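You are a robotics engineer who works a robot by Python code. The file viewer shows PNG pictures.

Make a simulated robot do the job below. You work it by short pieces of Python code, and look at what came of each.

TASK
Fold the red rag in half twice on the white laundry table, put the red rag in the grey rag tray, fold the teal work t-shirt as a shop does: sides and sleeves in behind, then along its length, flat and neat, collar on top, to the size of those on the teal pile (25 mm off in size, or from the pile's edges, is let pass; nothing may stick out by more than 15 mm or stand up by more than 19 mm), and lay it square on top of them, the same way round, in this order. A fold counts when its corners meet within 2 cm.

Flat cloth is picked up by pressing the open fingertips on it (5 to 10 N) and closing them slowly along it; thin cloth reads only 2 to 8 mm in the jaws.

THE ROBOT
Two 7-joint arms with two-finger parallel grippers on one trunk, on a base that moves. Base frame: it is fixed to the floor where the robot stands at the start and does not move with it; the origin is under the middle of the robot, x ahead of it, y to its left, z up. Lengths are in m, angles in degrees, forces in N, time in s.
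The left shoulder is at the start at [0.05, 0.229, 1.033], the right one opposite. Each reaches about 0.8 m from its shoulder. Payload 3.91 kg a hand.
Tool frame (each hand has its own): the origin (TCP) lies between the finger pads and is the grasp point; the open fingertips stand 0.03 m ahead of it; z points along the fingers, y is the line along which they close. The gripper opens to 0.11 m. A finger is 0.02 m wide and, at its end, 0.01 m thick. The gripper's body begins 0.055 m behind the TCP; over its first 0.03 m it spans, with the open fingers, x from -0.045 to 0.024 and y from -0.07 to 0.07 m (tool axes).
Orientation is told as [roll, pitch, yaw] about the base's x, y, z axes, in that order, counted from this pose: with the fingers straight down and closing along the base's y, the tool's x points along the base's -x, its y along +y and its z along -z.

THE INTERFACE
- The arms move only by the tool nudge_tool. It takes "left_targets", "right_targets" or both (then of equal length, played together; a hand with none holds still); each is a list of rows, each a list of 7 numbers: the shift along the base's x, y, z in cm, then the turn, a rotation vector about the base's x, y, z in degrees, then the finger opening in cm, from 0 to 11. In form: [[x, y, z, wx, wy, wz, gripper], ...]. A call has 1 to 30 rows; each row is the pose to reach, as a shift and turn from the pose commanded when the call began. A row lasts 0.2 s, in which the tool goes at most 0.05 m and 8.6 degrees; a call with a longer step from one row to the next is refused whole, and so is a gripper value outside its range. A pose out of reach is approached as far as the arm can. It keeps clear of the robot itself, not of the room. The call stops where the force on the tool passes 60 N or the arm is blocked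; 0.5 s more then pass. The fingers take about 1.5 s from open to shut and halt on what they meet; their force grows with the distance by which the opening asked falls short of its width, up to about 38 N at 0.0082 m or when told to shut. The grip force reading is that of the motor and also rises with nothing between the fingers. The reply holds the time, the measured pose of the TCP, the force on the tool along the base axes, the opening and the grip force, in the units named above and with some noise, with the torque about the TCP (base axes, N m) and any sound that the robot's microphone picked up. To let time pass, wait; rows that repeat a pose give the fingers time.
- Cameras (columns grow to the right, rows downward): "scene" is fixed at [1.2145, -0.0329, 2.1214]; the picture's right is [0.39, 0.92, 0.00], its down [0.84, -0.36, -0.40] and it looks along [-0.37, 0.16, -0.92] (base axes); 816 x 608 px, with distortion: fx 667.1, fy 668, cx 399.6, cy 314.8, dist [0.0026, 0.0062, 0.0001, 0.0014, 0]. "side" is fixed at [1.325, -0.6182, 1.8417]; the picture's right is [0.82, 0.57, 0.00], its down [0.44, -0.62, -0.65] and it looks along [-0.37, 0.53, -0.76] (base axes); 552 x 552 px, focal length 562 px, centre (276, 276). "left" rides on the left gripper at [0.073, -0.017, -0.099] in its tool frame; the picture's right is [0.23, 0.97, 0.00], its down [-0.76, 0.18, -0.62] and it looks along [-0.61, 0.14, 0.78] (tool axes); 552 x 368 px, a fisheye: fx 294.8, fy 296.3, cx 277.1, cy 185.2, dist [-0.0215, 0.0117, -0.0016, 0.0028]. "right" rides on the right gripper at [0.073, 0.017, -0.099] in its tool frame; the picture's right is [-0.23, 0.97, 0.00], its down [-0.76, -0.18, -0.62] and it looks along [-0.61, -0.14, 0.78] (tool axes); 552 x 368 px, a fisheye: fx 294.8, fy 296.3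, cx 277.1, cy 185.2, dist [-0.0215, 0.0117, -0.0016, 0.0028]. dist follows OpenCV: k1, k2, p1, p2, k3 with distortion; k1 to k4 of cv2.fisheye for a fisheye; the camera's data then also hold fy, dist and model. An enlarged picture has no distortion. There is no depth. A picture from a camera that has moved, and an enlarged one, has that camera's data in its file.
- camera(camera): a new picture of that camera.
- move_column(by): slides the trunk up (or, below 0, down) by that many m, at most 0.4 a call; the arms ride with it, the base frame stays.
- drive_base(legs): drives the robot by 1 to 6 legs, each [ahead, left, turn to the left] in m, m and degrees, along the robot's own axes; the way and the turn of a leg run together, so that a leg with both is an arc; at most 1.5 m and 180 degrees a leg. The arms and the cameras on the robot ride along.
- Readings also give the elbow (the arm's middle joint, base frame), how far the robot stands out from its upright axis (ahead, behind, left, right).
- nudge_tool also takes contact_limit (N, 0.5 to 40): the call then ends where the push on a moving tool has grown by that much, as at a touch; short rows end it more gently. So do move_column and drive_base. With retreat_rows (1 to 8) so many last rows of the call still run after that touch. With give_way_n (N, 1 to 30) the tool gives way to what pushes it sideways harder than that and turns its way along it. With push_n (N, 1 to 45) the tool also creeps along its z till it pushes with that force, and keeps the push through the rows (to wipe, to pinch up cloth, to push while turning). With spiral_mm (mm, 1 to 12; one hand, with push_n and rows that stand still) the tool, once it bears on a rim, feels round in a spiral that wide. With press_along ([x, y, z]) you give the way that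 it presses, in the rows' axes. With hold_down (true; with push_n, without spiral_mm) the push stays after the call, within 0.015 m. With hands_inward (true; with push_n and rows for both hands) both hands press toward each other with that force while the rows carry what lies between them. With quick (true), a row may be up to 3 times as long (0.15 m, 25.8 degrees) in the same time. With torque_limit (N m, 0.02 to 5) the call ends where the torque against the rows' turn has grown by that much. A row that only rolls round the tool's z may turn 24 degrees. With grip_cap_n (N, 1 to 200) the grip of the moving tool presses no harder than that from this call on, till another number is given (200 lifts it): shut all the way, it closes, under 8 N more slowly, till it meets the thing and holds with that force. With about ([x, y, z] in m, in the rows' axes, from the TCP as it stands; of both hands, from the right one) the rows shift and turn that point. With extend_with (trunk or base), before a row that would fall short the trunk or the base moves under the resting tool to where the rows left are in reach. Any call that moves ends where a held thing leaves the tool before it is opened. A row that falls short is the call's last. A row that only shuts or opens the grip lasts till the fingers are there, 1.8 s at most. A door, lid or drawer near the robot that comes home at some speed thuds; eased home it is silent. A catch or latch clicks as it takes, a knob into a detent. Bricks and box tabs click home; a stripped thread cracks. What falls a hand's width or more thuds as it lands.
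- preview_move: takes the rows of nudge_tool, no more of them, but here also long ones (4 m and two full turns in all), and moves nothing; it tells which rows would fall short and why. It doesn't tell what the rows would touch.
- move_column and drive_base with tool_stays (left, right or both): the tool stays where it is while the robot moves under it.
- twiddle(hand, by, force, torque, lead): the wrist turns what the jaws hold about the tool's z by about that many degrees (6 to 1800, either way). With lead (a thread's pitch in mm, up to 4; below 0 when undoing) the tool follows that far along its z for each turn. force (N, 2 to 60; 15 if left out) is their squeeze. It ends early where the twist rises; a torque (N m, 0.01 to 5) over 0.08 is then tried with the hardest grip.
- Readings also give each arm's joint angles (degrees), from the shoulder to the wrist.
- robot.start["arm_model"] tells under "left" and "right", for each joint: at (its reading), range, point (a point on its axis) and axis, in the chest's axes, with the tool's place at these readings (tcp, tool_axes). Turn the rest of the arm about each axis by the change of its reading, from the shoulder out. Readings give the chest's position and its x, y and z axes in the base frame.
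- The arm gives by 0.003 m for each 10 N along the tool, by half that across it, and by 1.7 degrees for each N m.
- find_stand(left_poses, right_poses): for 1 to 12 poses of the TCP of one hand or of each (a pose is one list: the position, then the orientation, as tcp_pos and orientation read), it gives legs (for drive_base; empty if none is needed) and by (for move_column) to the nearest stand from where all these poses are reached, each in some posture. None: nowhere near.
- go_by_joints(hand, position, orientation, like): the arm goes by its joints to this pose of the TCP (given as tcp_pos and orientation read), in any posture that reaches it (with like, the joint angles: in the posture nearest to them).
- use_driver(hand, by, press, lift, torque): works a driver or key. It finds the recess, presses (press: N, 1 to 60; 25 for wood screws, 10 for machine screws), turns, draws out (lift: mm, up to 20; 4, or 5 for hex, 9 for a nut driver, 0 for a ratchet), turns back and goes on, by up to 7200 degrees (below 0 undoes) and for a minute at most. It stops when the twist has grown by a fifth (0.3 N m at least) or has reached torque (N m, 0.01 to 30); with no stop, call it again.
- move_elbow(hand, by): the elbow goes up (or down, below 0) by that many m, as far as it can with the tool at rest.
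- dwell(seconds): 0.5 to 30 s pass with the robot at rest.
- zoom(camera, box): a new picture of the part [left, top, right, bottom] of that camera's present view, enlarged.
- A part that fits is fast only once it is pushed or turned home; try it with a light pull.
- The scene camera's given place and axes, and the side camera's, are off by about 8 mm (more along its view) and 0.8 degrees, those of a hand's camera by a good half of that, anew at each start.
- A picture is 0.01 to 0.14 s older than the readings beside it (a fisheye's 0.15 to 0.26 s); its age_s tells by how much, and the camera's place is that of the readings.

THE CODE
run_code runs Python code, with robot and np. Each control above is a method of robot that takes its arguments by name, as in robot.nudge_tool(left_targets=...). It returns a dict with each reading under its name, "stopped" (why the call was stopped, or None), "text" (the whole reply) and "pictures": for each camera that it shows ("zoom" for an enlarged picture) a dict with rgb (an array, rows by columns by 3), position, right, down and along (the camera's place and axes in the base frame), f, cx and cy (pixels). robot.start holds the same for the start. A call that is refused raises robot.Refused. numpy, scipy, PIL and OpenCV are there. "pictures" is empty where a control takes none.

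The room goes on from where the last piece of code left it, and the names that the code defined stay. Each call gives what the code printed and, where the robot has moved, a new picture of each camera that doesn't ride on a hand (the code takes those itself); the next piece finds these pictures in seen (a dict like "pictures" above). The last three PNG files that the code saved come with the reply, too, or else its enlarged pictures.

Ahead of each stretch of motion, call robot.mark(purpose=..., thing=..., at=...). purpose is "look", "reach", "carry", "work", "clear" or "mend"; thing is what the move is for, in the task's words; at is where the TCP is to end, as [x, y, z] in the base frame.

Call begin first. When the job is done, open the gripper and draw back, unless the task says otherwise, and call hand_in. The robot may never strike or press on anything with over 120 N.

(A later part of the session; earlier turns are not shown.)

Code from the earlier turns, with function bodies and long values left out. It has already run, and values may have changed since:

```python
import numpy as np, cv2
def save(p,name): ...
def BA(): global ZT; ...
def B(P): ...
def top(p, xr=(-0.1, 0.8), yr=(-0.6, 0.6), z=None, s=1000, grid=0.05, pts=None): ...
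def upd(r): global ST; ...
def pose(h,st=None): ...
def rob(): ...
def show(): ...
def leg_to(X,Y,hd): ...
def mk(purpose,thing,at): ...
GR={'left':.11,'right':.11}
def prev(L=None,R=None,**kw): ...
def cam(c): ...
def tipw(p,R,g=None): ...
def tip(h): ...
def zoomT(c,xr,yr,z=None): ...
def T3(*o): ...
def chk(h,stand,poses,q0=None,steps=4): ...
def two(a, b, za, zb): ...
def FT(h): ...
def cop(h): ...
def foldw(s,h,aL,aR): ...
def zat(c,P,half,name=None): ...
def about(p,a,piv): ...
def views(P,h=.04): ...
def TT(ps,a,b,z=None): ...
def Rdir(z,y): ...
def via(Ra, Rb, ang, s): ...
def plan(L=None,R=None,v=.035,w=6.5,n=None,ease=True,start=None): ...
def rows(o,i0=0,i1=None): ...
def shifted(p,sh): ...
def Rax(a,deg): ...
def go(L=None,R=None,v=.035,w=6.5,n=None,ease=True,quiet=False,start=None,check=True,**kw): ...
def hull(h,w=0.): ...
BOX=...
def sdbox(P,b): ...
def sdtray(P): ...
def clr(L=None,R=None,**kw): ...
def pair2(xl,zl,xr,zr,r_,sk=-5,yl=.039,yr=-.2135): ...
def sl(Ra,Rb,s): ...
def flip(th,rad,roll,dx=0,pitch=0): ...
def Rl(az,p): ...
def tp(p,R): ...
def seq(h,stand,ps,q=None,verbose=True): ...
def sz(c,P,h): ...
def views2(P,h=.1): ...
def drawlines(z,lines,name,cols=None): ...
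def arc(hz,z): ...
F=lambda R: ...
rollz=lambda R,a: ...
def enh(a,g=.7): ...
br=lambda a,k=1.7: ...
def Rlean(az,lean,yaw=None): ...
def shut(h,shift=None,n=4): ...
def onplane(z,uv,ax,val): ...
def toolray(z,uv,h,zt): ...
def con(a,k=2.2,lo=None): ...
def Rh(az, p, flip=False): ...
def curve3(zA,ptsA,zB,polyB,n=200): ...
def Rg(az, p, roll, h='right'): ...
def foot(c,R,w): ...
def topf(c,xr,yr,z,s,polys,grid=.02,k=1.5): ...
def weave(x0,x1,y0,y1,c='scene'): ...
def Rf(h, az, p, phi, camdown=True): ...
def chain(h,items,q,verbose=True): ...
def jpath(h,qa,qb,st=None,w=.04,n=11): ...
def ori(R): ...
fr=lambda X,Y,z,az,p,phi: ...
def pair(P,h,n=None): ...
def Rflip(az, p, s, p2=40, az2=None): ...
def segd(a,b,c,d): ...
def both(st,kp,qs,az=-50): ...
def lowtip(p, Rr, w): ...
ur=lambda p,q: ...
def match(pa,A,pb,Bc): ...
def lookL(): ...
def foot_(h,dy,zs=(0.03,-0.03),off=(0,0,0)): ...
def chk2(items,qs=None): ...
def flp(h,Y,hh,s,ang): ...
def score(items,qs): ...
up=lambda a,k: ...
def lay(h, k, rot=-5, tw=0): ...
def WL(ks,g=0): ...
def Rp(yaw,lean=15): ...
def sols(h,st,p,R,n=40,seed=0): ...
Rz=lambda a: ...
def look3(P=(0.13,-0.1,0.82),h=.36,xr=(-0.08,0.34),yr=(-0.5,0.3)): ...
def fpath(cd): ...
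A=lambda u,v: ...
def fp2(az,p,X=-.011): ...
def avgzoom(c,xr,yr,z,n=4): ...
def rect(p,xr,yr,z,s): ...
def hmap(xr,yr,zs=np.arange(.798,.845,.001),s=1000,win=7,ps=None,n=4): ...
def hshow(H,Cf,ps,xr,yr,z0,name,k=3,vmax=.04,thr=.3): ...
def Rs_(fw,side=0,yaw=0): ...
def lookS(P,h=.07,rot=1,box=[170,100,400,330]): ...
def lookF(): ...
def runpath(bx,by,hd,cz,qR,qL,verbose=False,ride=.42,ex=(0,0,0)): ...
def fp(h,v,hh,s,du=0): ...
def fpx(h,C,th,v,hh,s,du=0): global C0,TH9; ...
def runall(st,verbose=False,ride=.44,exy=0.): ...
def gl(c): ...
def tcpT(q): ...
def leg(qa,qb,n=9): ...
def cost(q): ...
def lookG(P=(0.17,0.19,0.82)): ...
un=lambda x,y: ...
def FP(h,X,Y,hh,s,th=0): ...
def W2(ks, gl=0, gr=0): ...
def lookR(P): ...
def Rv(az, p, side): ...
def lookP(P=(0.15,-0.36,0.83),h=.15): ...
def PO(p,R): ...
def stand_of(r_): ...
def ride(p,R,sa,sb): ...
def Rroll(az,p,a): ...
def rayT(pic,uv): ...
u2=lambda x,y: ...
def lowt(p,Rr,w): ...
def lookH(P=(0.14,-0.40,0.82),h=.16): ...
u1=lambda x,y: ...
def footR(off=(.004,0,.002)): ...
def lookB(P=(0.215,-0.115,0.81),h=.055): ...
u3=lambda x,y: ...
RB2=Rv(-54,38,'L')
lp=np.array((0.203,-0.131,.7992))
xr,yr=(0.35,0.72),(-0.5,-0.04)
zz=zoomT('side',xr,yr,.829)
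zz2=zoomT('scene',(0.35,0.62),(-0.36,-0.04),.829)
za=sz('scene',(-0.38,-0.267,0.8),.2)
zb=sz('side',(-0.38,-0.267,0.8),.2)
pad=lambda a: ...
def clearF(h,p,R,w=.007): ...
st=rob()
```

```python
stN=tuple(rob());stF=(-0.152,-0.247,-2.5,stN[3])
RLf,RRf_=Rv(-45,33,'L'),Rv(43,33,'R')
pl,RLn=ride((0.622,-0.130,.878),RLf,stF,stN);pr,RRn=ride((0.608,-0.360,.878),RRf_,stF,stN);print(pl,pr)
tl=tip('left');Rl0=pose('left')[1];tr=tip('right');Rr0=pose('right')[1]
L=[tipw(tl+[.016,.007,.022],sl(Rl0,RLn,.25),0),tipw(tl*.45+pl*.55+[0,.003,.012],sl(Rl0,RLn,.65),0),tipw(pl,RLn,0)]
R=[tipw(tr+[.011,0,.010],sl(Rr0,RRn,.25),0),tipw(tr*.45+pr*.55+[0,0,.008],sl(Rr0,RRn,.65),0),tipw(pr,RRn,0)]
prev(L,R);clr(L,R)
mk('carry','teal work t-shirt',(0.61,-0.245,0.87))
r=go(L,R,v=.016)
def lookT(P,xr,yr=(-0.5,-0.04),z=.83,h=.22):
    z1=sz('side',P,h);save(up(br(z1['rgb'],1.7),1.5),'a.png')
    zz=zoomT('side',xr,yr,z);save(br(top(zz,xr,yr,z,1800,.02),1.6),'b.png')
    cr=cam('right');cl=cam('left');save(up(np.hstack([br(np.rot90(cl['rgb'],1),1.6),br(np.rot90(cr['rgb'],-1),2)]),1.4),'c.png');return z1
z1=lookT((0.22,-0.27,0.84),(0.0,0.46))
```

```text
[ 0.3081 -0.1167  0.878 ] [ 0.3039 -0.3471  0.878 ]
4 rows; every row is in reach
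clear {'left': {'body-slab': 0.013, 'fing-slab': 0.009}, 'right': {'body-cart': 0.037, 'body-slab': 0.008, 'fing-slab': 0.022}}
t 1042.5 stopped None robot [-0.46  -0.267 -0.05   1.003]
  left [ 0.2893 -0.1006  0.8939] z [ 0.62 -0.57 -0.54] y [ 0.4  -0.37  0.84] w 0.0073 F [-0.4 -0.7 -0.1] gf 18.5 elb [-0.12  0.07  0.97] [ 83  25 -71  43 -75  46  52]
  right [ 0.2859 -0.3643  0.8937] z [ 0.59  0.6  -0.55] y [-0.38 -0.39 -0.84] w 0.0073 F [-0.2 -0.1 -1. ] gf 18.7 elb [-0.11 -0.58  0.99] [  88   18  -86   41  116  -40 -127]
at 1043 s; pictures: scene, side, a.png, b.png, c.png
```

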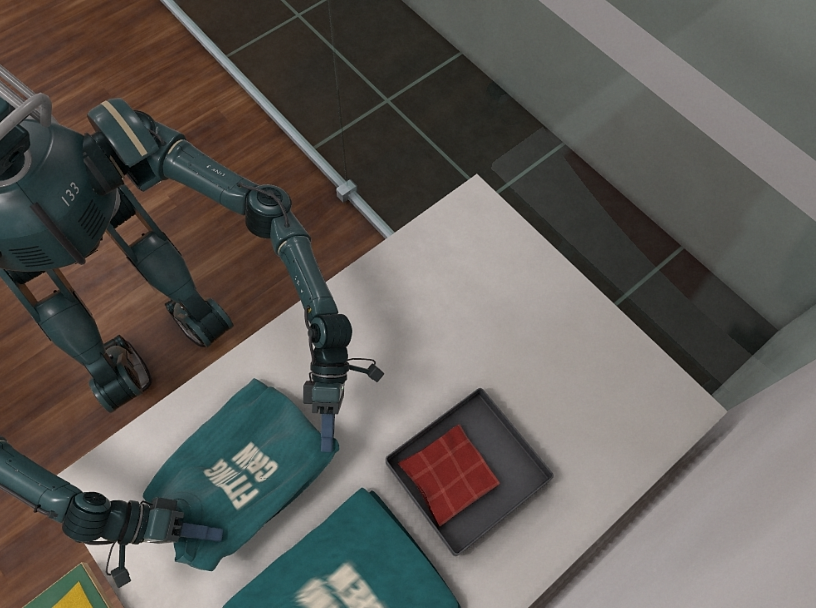

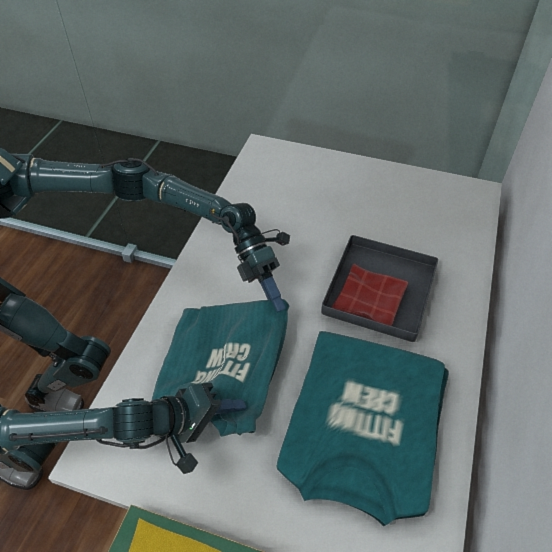

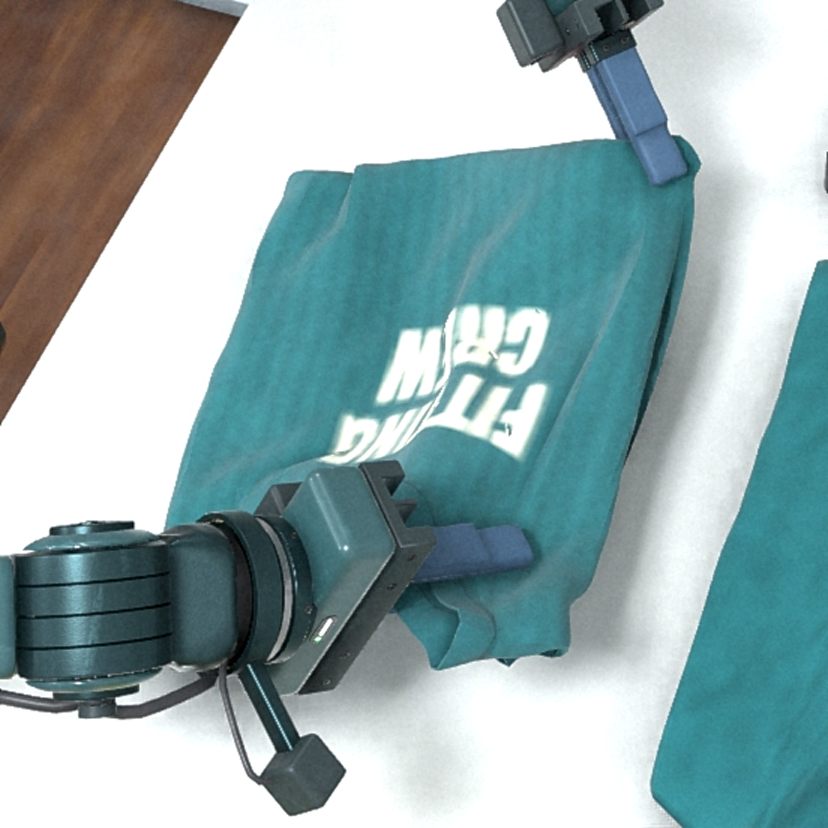

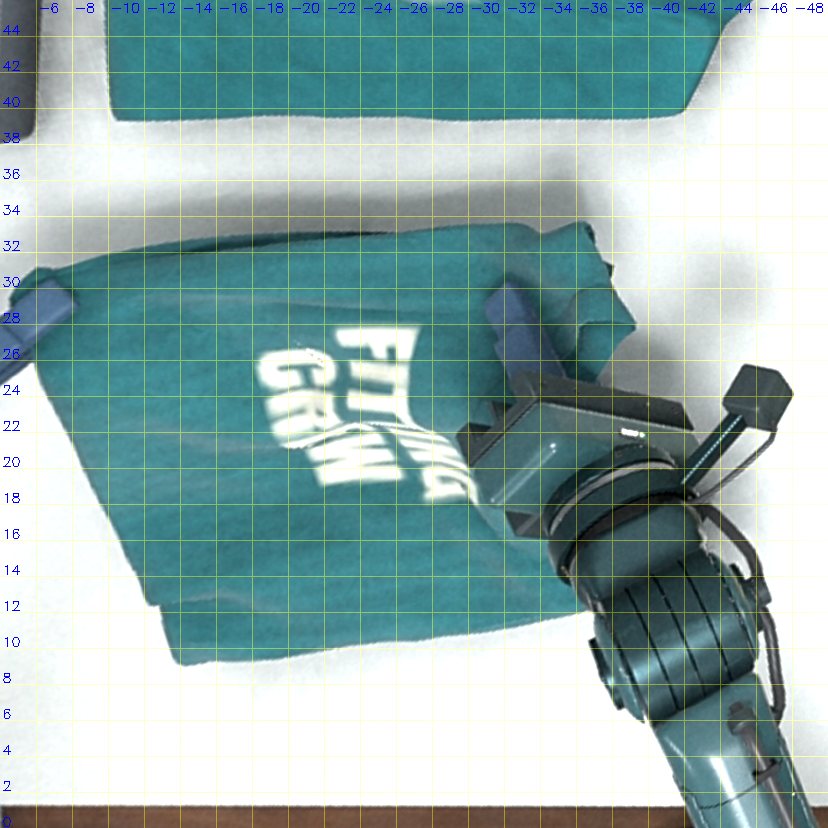

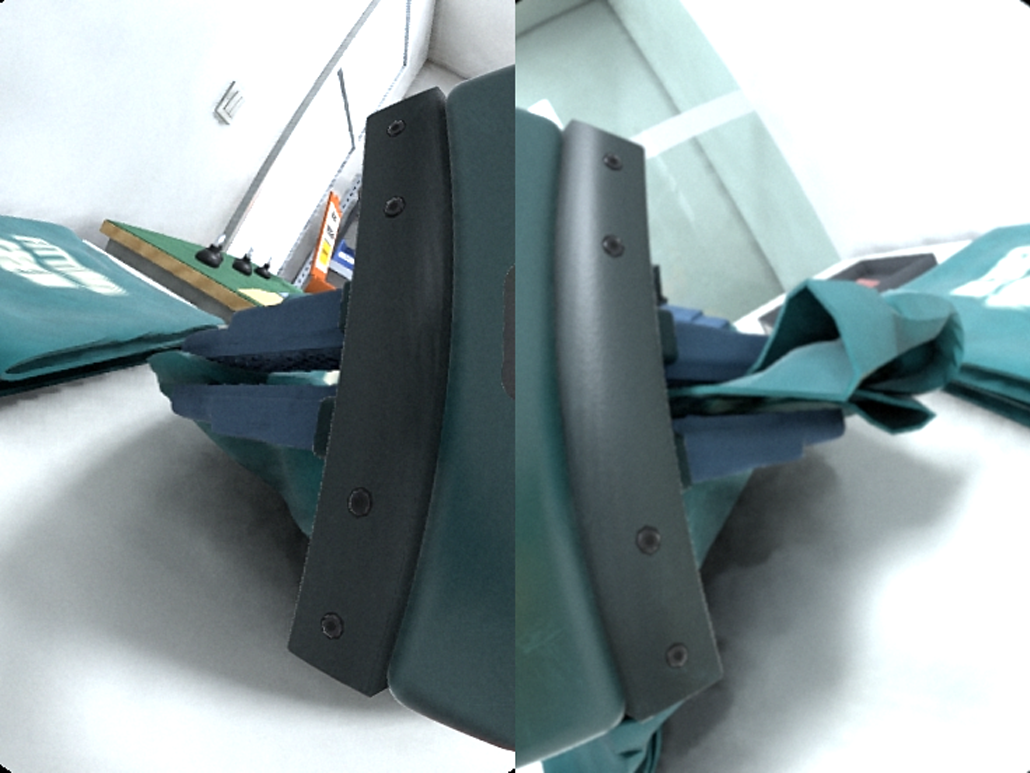

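```python
za=sz('scene',(0.28,-0.23,0.86),.13);zb=sz('side',(0.28,-0.23,0.86),.13);save(np.hstack([br(za['rgb'][:552],2),br(zb['rgb'],2)]),'b.png')
zl=sz('left',(0.31,-0.22,0.85),.09);save(up(br(np.rot90(zl['rgb'],1),2),1.3),'c.png')
xr,yr=(0.06,0.36),(-0.42,-0.08)
H,Cf,ps=hmap(xr,yr,zs=np.arange(.798,.93,.0015),win=5)
try: hshow(H,Cf,ps,xr,yr,ZT,'a.png',vmax=.12,k=3)
except Exception as e: print(e)
```

```text
at 1043 s; pictures: b.png, c.png, a.png
```

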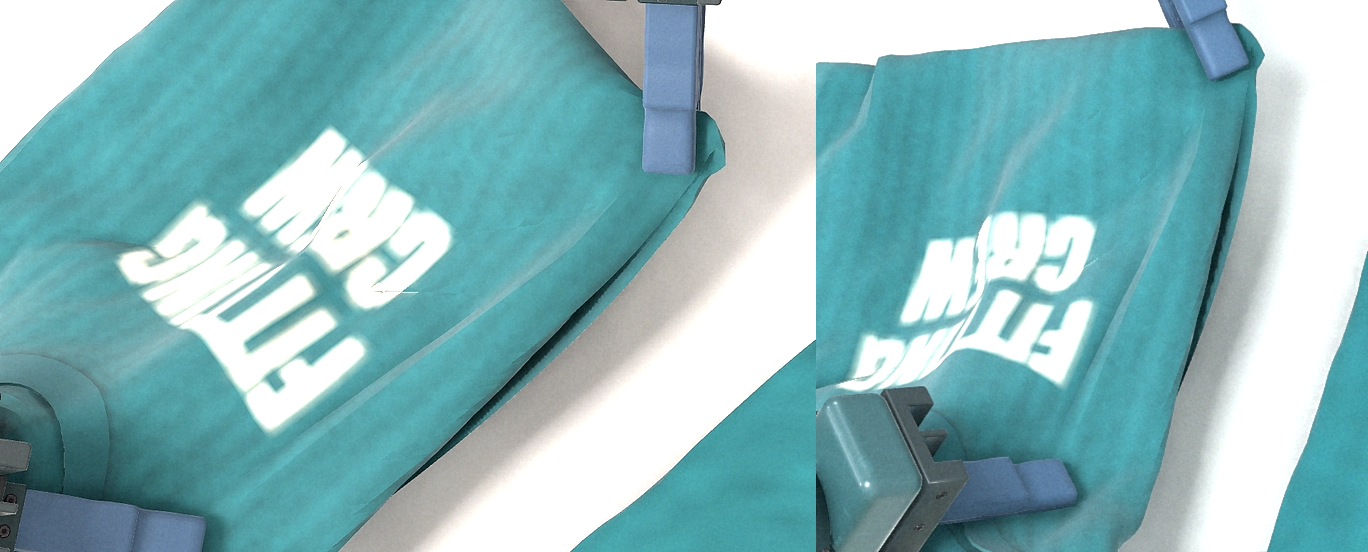

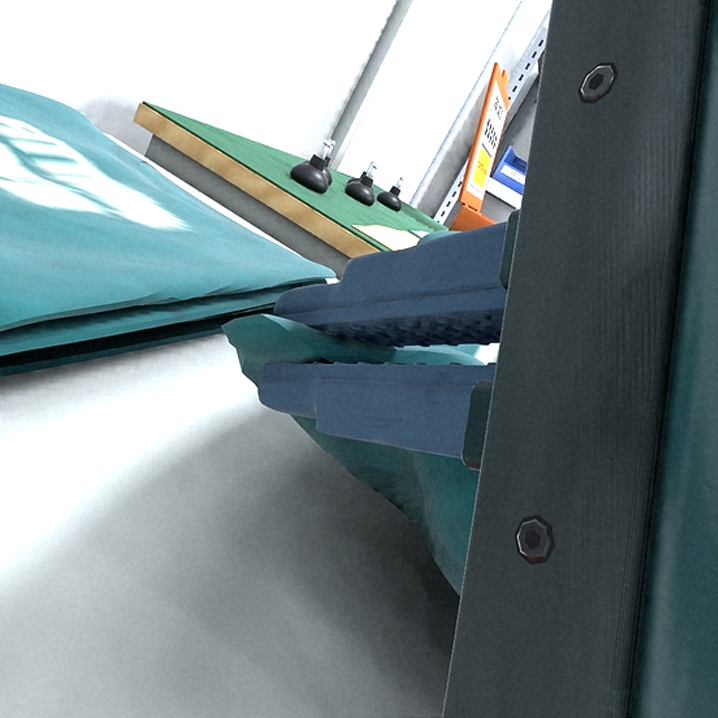

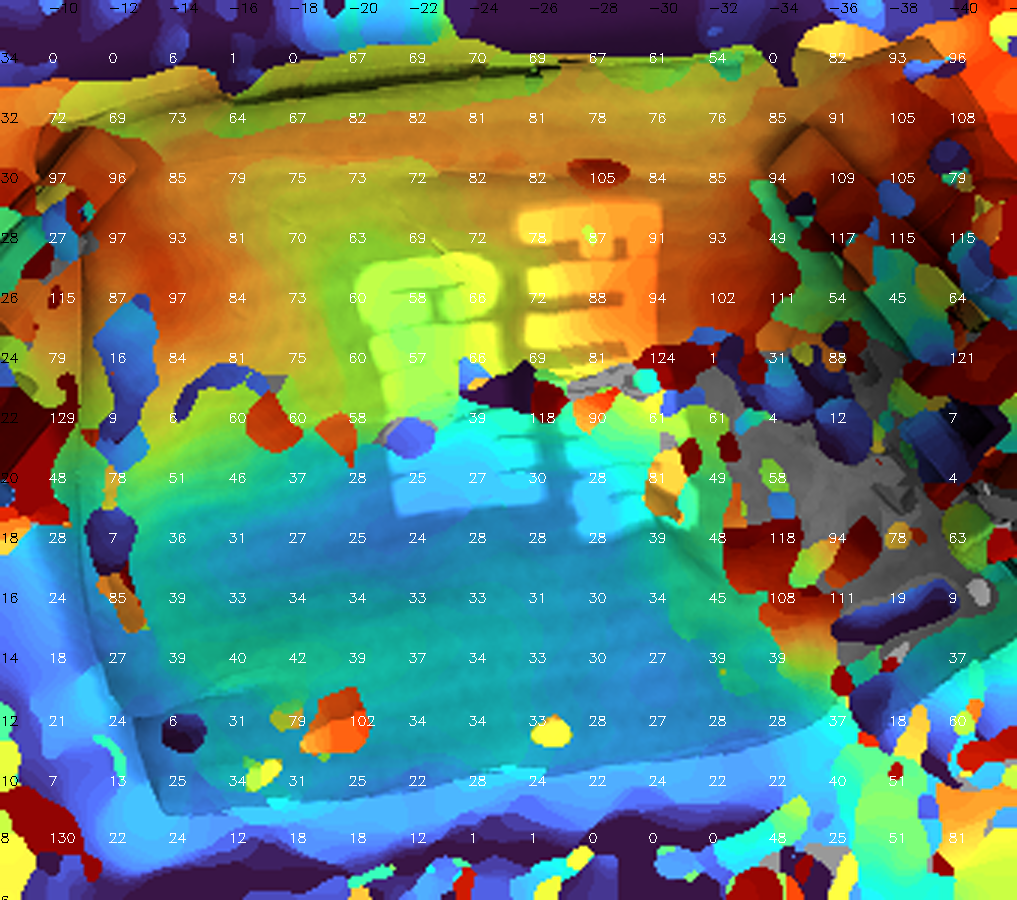

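```python
tl=tip('left');tr=tip('right')
r=go([tipw(tl+[.004,-.001,-.010],RLn,0)],[tipw(tr+[.004,0,-.011],RRn,0)],n=3,quiet=True)
rb=rob();mid=rb[:3]+(np.array(stF[:3])-rb[:3])*.55
upd(robot.drive_base(legs=[leg_to(*mid)]));show();print(tip('left'),tip('right'))
z1=lookT((0.39,-0.27,0.84),(0.2,0.7))
```

```text
t 1045.6 stopped None robot [-0.288 -0.257 -1.45   1.003]
  left [ 0.4695 -0.1081  0.883 ] z [ 0.6  -0.58 -0.55] y [ 0.4  -0.38  0.83] w 0.0073 F [-0.1 -0.4 -0.1] gf 18.0 elb [0.06 0.07 0.97] [ 82  23 -71  40 -74  46  50]
  right [ 0.4604 -0.3713  0.8825] z [ 0.6   0.58 -0.55] y [-0.39 -0.38 -0.84] w 0.0073 F [-0.1 -0.5 -1.1] gf 19.4 elb [ 0.06 -0.57  0.99] [  87   17  -84   38  117  -41 -129]
[ 0.4874 -0.1255  0.8665] [ 0.4784 -0.3538  0.8661]
at 1046 s; pictures: scene, side, a.png, b.png, c.png
```

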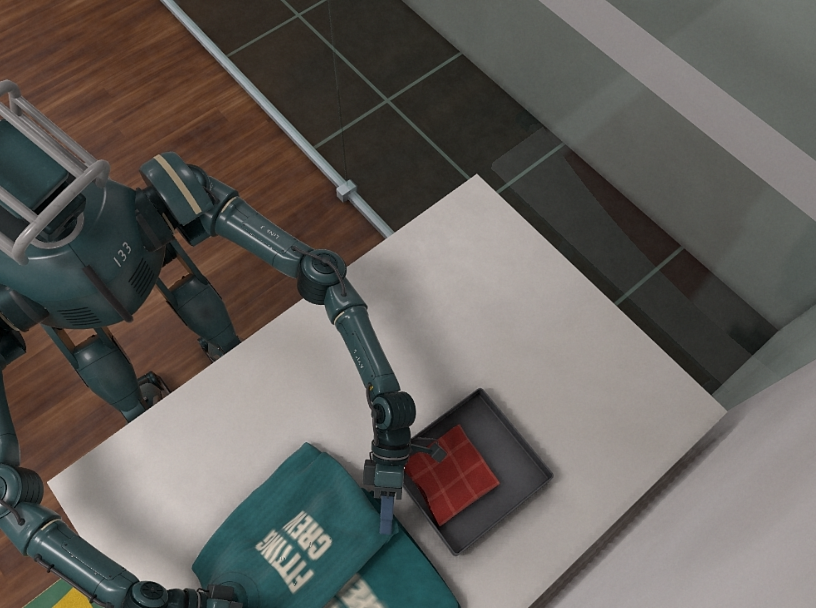

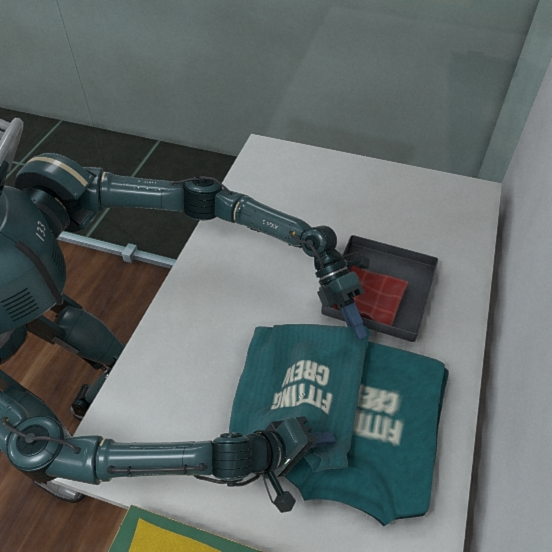

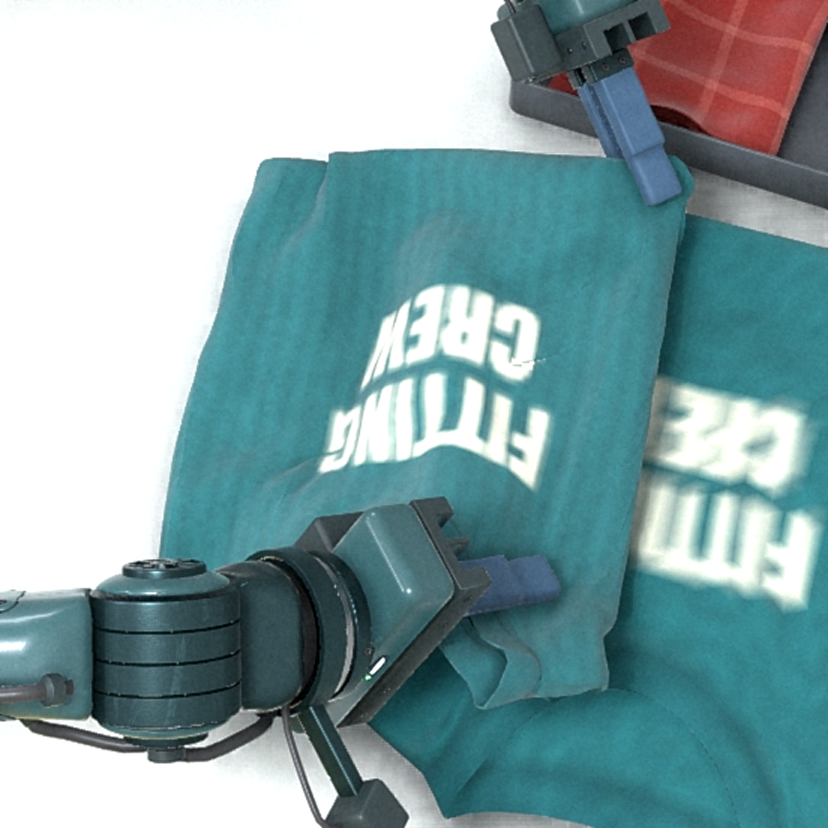

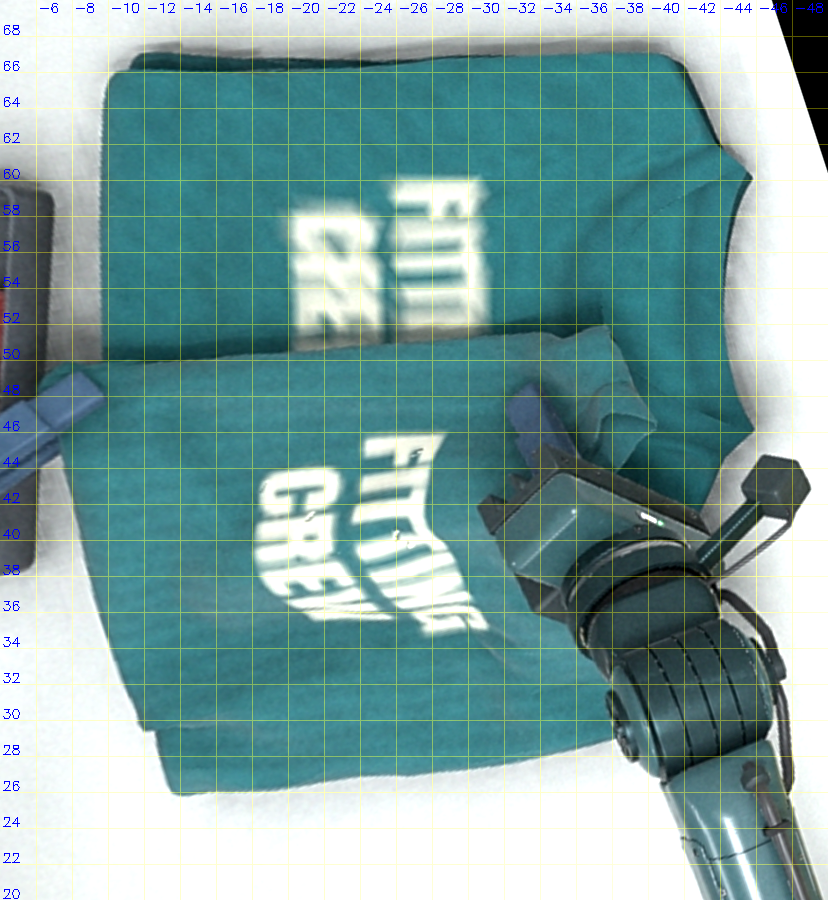

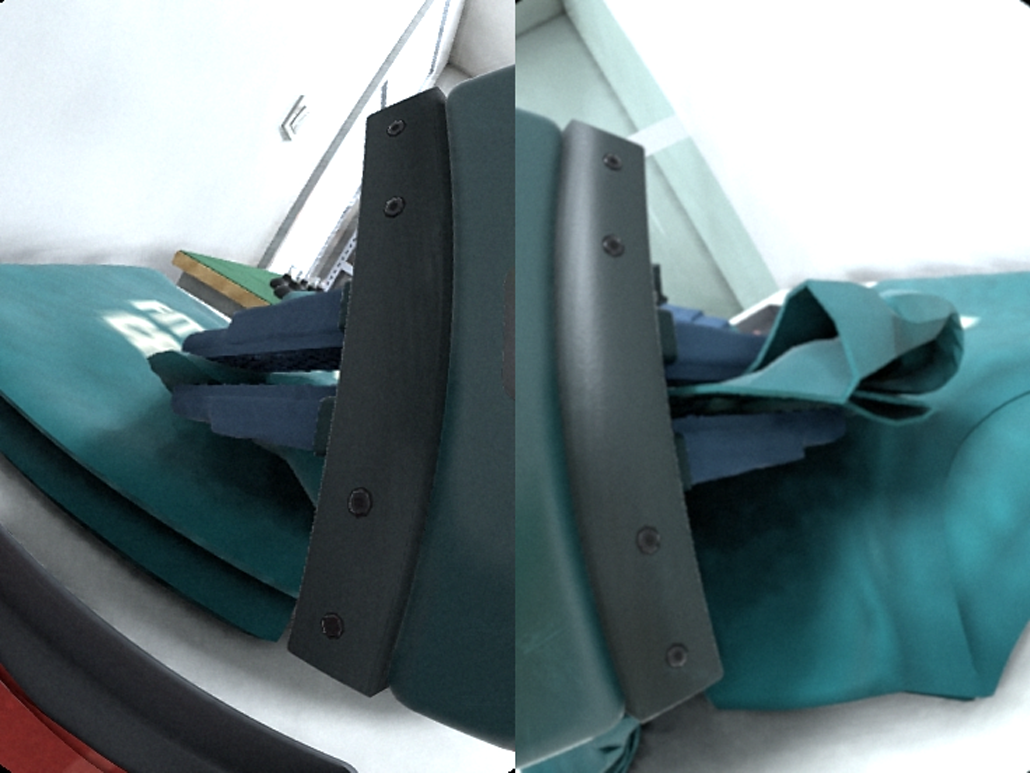

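```python
P=(-0.17,-0.26,0.84)
za=sz('scene',P,.14);zb=sz('side',P,.14)
pad=lambda a:np.pad(a,((0,max(0,608-a.shape[0])),(0,0),(0,0)))[:608]
save(np.hstack([pad(br(za['rgb'],2)),pad(br(zb['rgb'],2))]),'a.png')
```

```text
at 1046 s; pictures: a.png
```

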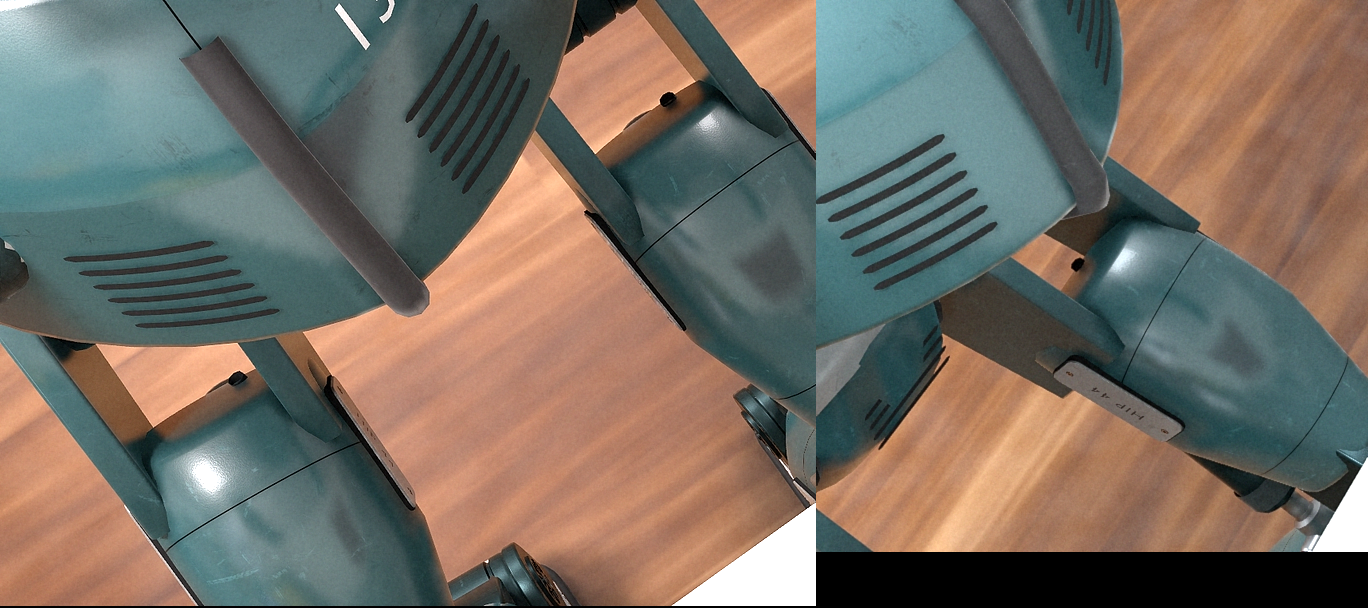

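```python
print('ridge tip',T3((za,(420,305)),(zb,(1103-816,200))))
print('vent end',T3((za,(277,311)),(zb,(995-816,224))))
print('thigh knob',T3((za,(668,100)),(zb,(1078-816,264))))
print(rob())
```

```text
ridge tip (array([-0.1245, -0.2534,  0.9091]), array([0.0004, 0.0004]))
vent end (array([-0.1406, -0.2965,  0.939 ]), array([0., 0.]))
thigh knob (array([-0.3441, -0.1054,  0.5726]), array([0.0006, 0.0006]))
[-0.2884 -0.257  -1.45    1.0031]
at 1046 s; pictures: none, as the robot has not moved
```

```python
r=upd(robot.drive_base(legs=[leg_to(*stF[:3])]));show();print(r['stopped'],tip('left'),tip('right'))
z1=lookT((0.52,-0.27,0.85),(0.3,0.72),z=.85)
```

```text
t 1047.9 stopped None robot [-0.151 -0.245 -2.65   1.003]
  left [ 0.6075 -0.1123  0.8841] z [ 0.59 -0.59 -0.55] y [ 0.39 -0.39  0.84] w 0.0073 F [-0.  -0.4  0. ] gf 18.1 elb [0.2  0.07 0.97] [ 82  23 -71  40 -74  46  50]
  right [ 0.5936 -0.3753  0.8838] z [ 0.61  0.57 -0.55] y [-0.4  -0.37 -0.84] w 0.0073 F [-0.5 -0.5 -1. ] gf 18.9 elb [ 0.19 -0.56  0.99] [  87   17  -84   38  116  -40 -129]
None [ 0.6252 -0.13    0.8676] [ 0.612  -0.3582  0.8674]
at 1048 s; pictures: scene, side, a.png, b.png, c.png
```

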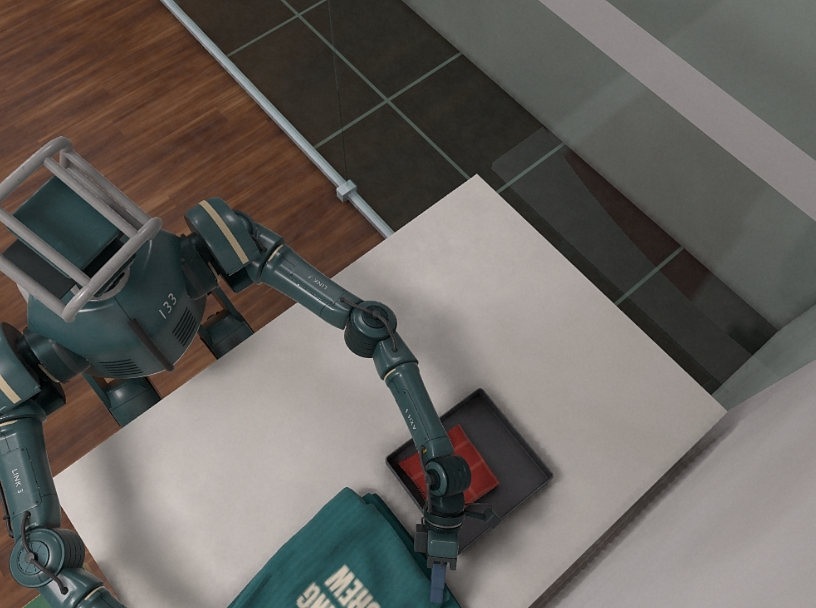

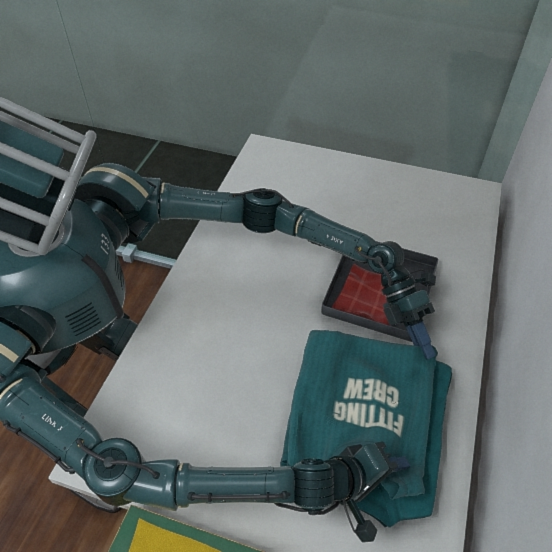

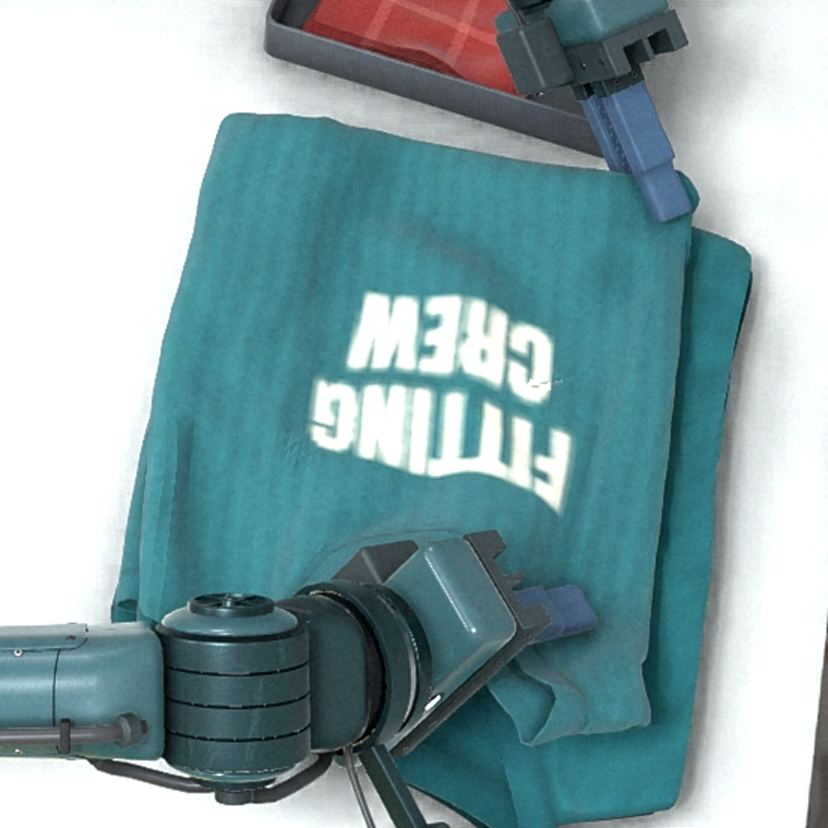

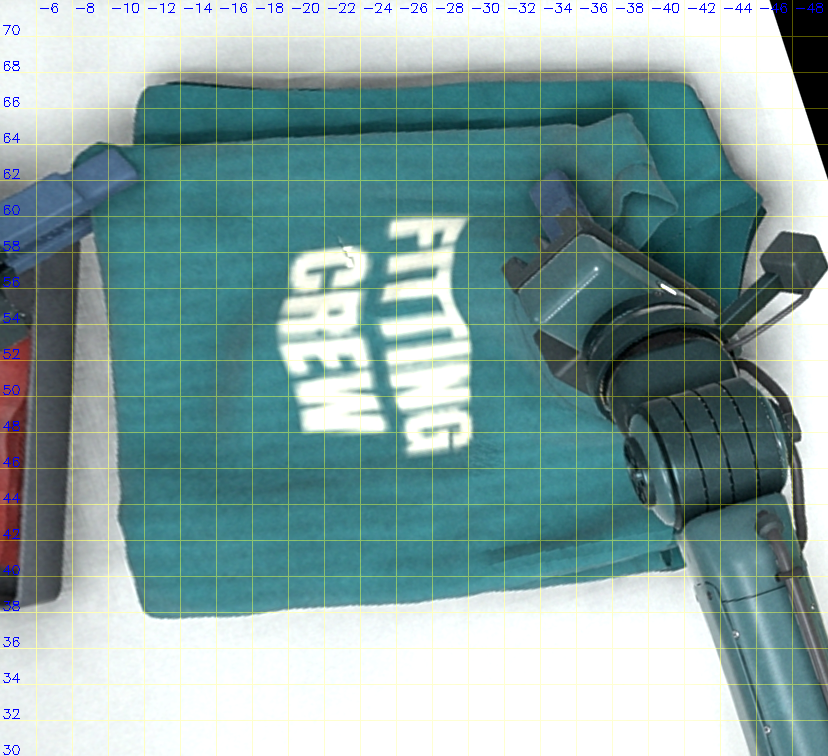

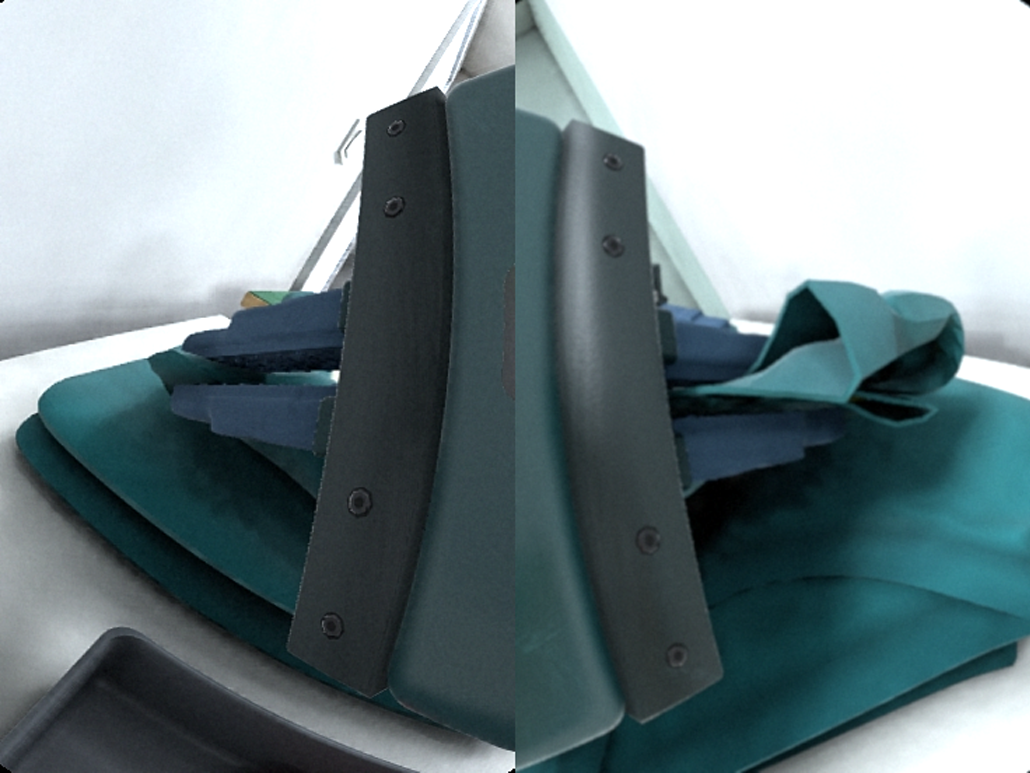

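```python
show()
```

```text
t 1047.9 stopped None robot [-0.151 -0.245 -2.65   1.003]
  left [ 0.6075 -0.1123  0.8841] z [ 0.59 -0.59 -0.55] y [ 0.39 -0.39  0.84] w 0.0073 F [-0.  -0.4  0. ] gf 18.1 elb [0.2  0.07 0.97] [ 82  23 -71  40 -74  46  50]
  right [ 0.5936 -0.3753  0.8838] z [ 0.61  0.57 -0.55] y [-0.4  -0.37 -0.84] w 0.0073 F [-0.5 -0.5 -1. ] gf 18.9 elb [ 0.19 -0.56  0.99] [  87   17  -84   38  116  -40 -129]
at 1048 s; pictures: none, as the robot has not moved
```

```python
z1=lookT((0.53,-0.27,0.85),(0.33,0.73),(-0.5,-0.04),z=.853,h=.24)
print(tip('left'),tip('right'))
```

```text
[ 0.6252 -0.13    0.8676] [ 0.612  -0.3582  0.8674]
at 1048 s; pictures: a.png, b.png, c.png
```

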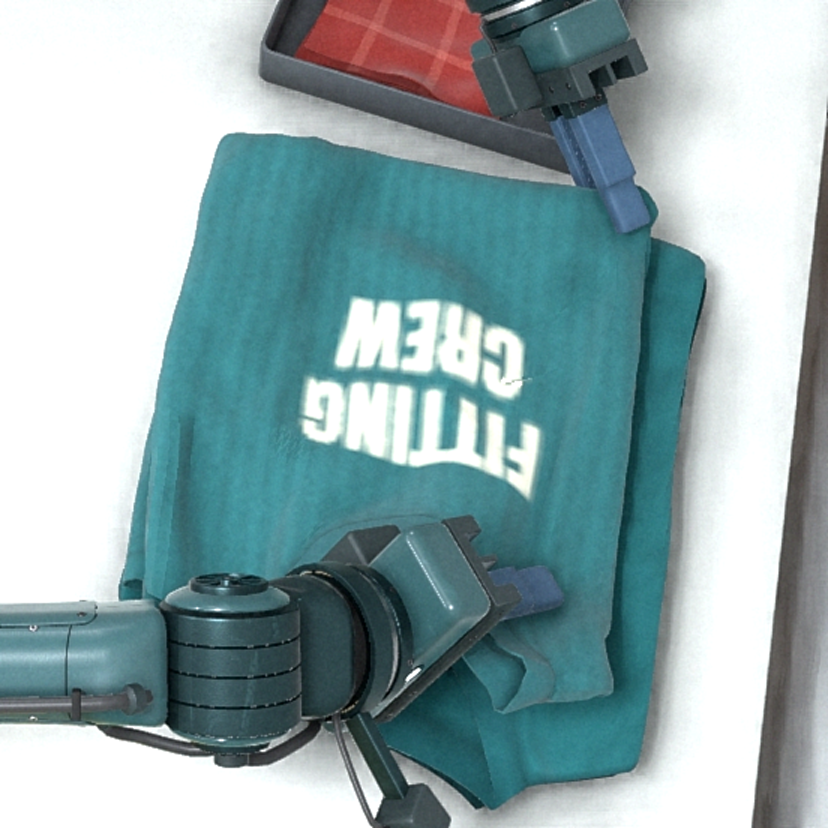

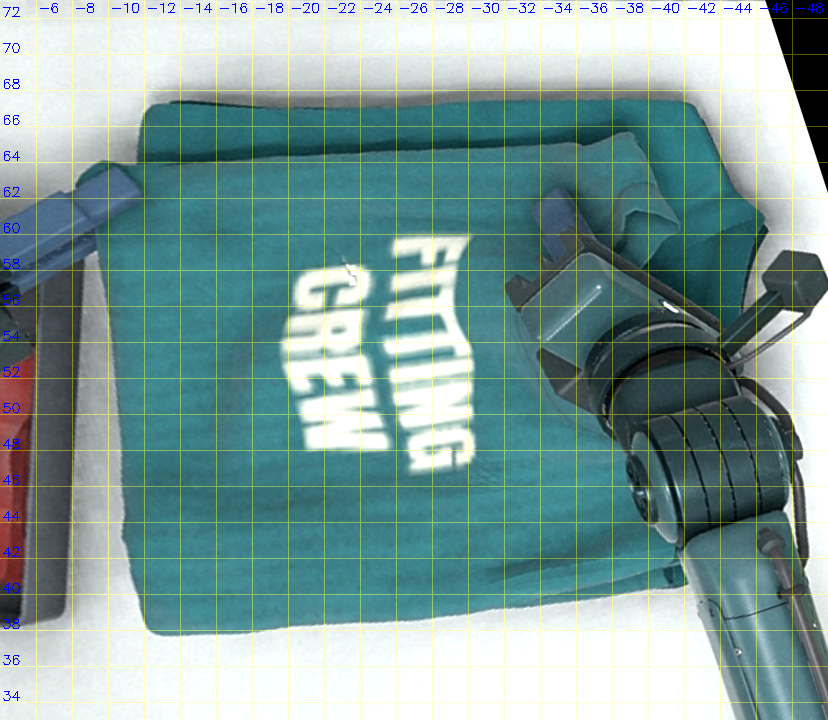

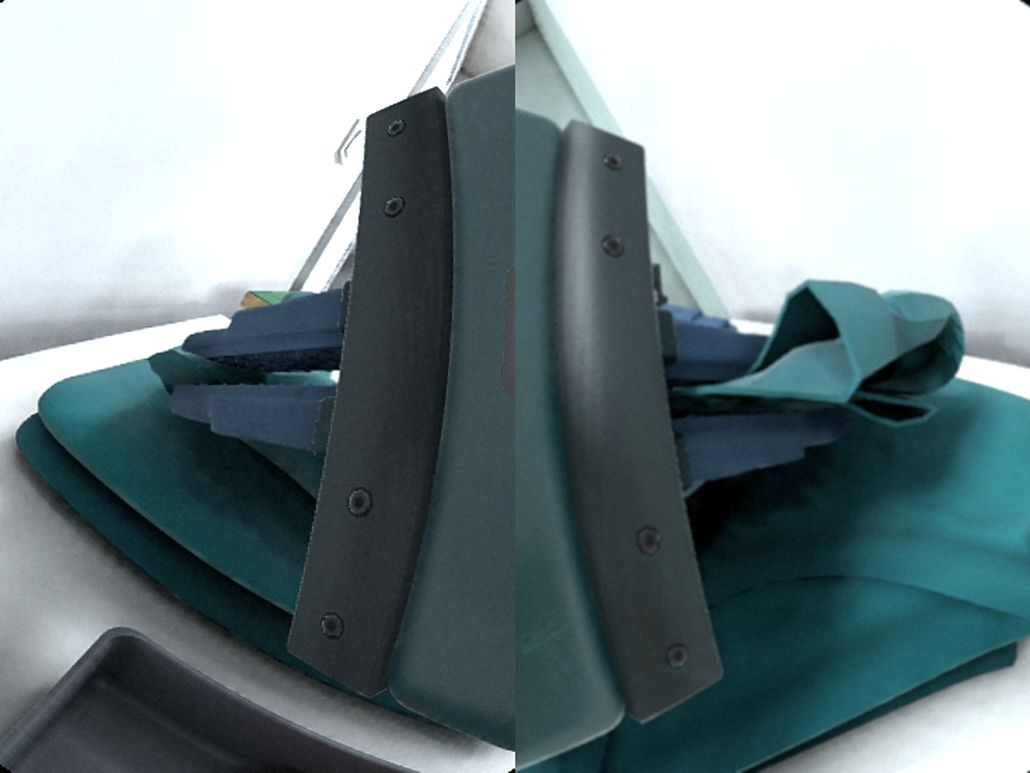

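```python
xr=(0.33,0.73);yr=(-0.5,-0.04)
zz=zoomT('scene',xr,yr,.84);save(br(top(zz,xr,yr,.84,1800,.02),1.6),'a.png')
pl,Rl_=pose('left')[:2];pr,Rr_=pose('right')[:2]
print(pl,pr)
for az in (-45,-42,-40):
    R_=Rv(az,33,'L');p=tipw((0.646,-0.128,0.853),R_)[0];print(az,clearF('left',p,R_))
R_=Rv(43,33,'R');p=tipw((0.619,-0.362,0.853),R_)[0];print(clearF('right',p,R_))
print(GR)
```

```text
[ 0.6075 -0.1123  0.8841] [ 0.5936 -0.3753  0.8838]
-45 {'body': (0.023, 0.043, 0.467), 'fing': (0.045, 0.026, 0.446)}
-42 {'body': (0.024, 0.038, 0.463), 'fing': (0.045, 0.026, 0.445)}
-40 {'body': (0.023, 0.035, 0.461), 'fing': (0.046, 0.026, 0.444)}
{'body': (0.349, 0.025, 0.068), 'fing': (0.318, 0.026, 0.133)}
{'left': 0.0, 'right': 0.0}
at 1048 s; pictures: a.png
```

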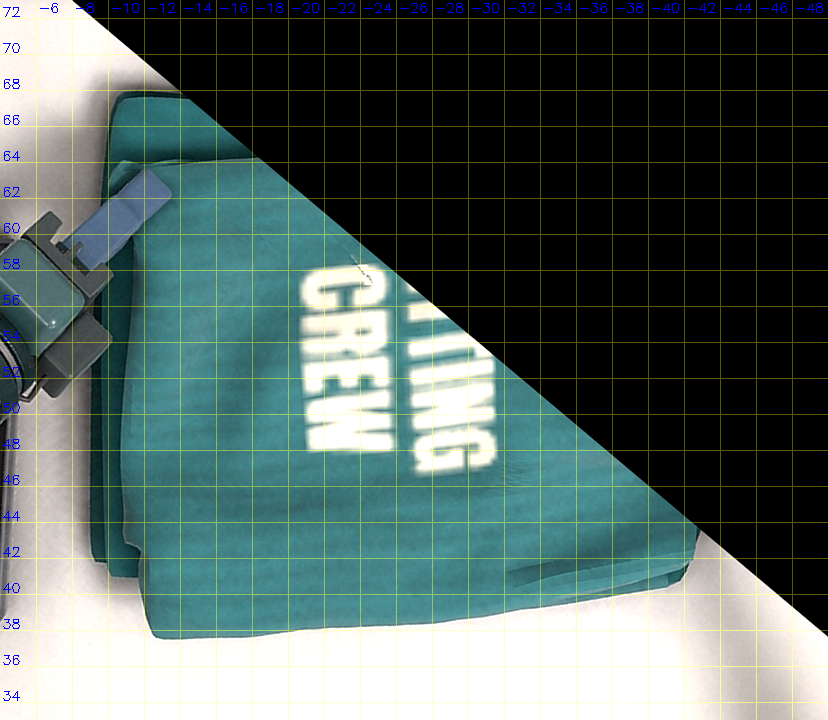

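```python
RL=Rv(-42,33,'L');RR=Rv(43,33,'R')
mk('carry','teal work t-shirt',tipw((0.649,-0.128,0.856),RL)[0])
r=go(L=[tipw((0.641,-0.128,0.866),RL),tipw((0.649,-0.128,0.858),RL)],R=[tipw((0.615,-0.357,0.865),RR),tipw((0.618,-0.357,0.857),RR)],v=.008,w=2)
z1=lookT((0.53,-0.27,0.85),(0.33,0.73),(-0.5,-0.04),z=.845,h=.24)
zz=zoomT('scene',xr,yr,.84);save(br(top(zz,xr,yr,.84,1800,.02),1.6),'c.png')
```

```text
t 1050.0 stopped None robot [-0.151 -0.245 -2.65   1.003]
  left [ 0.6303 -0.1114  0.8745] z [ 0.62 -0.56 -0.54] y [ 0.4  -0.36  0.84] w 0.0073 F [-0.8 -0.7  0.1] gf 18.4 elb [0.21 0.03 0.97] [ 83  16 -69  26 -72  46  44]
  right [ 0.5991 -0.3738  0.8735] z [ 0.61  0.57 -0.54] y [-0.4  -0.37 -0.84] w 0.0073 F [-0.2 -0.6 -0.8] gf 18.5 elb [ 0.19 -0.55  0.98] [  85   15  -83   35  117  -41 -132]
at 1050 s; pictures: scene, side, a.png, b.png, c.png
```

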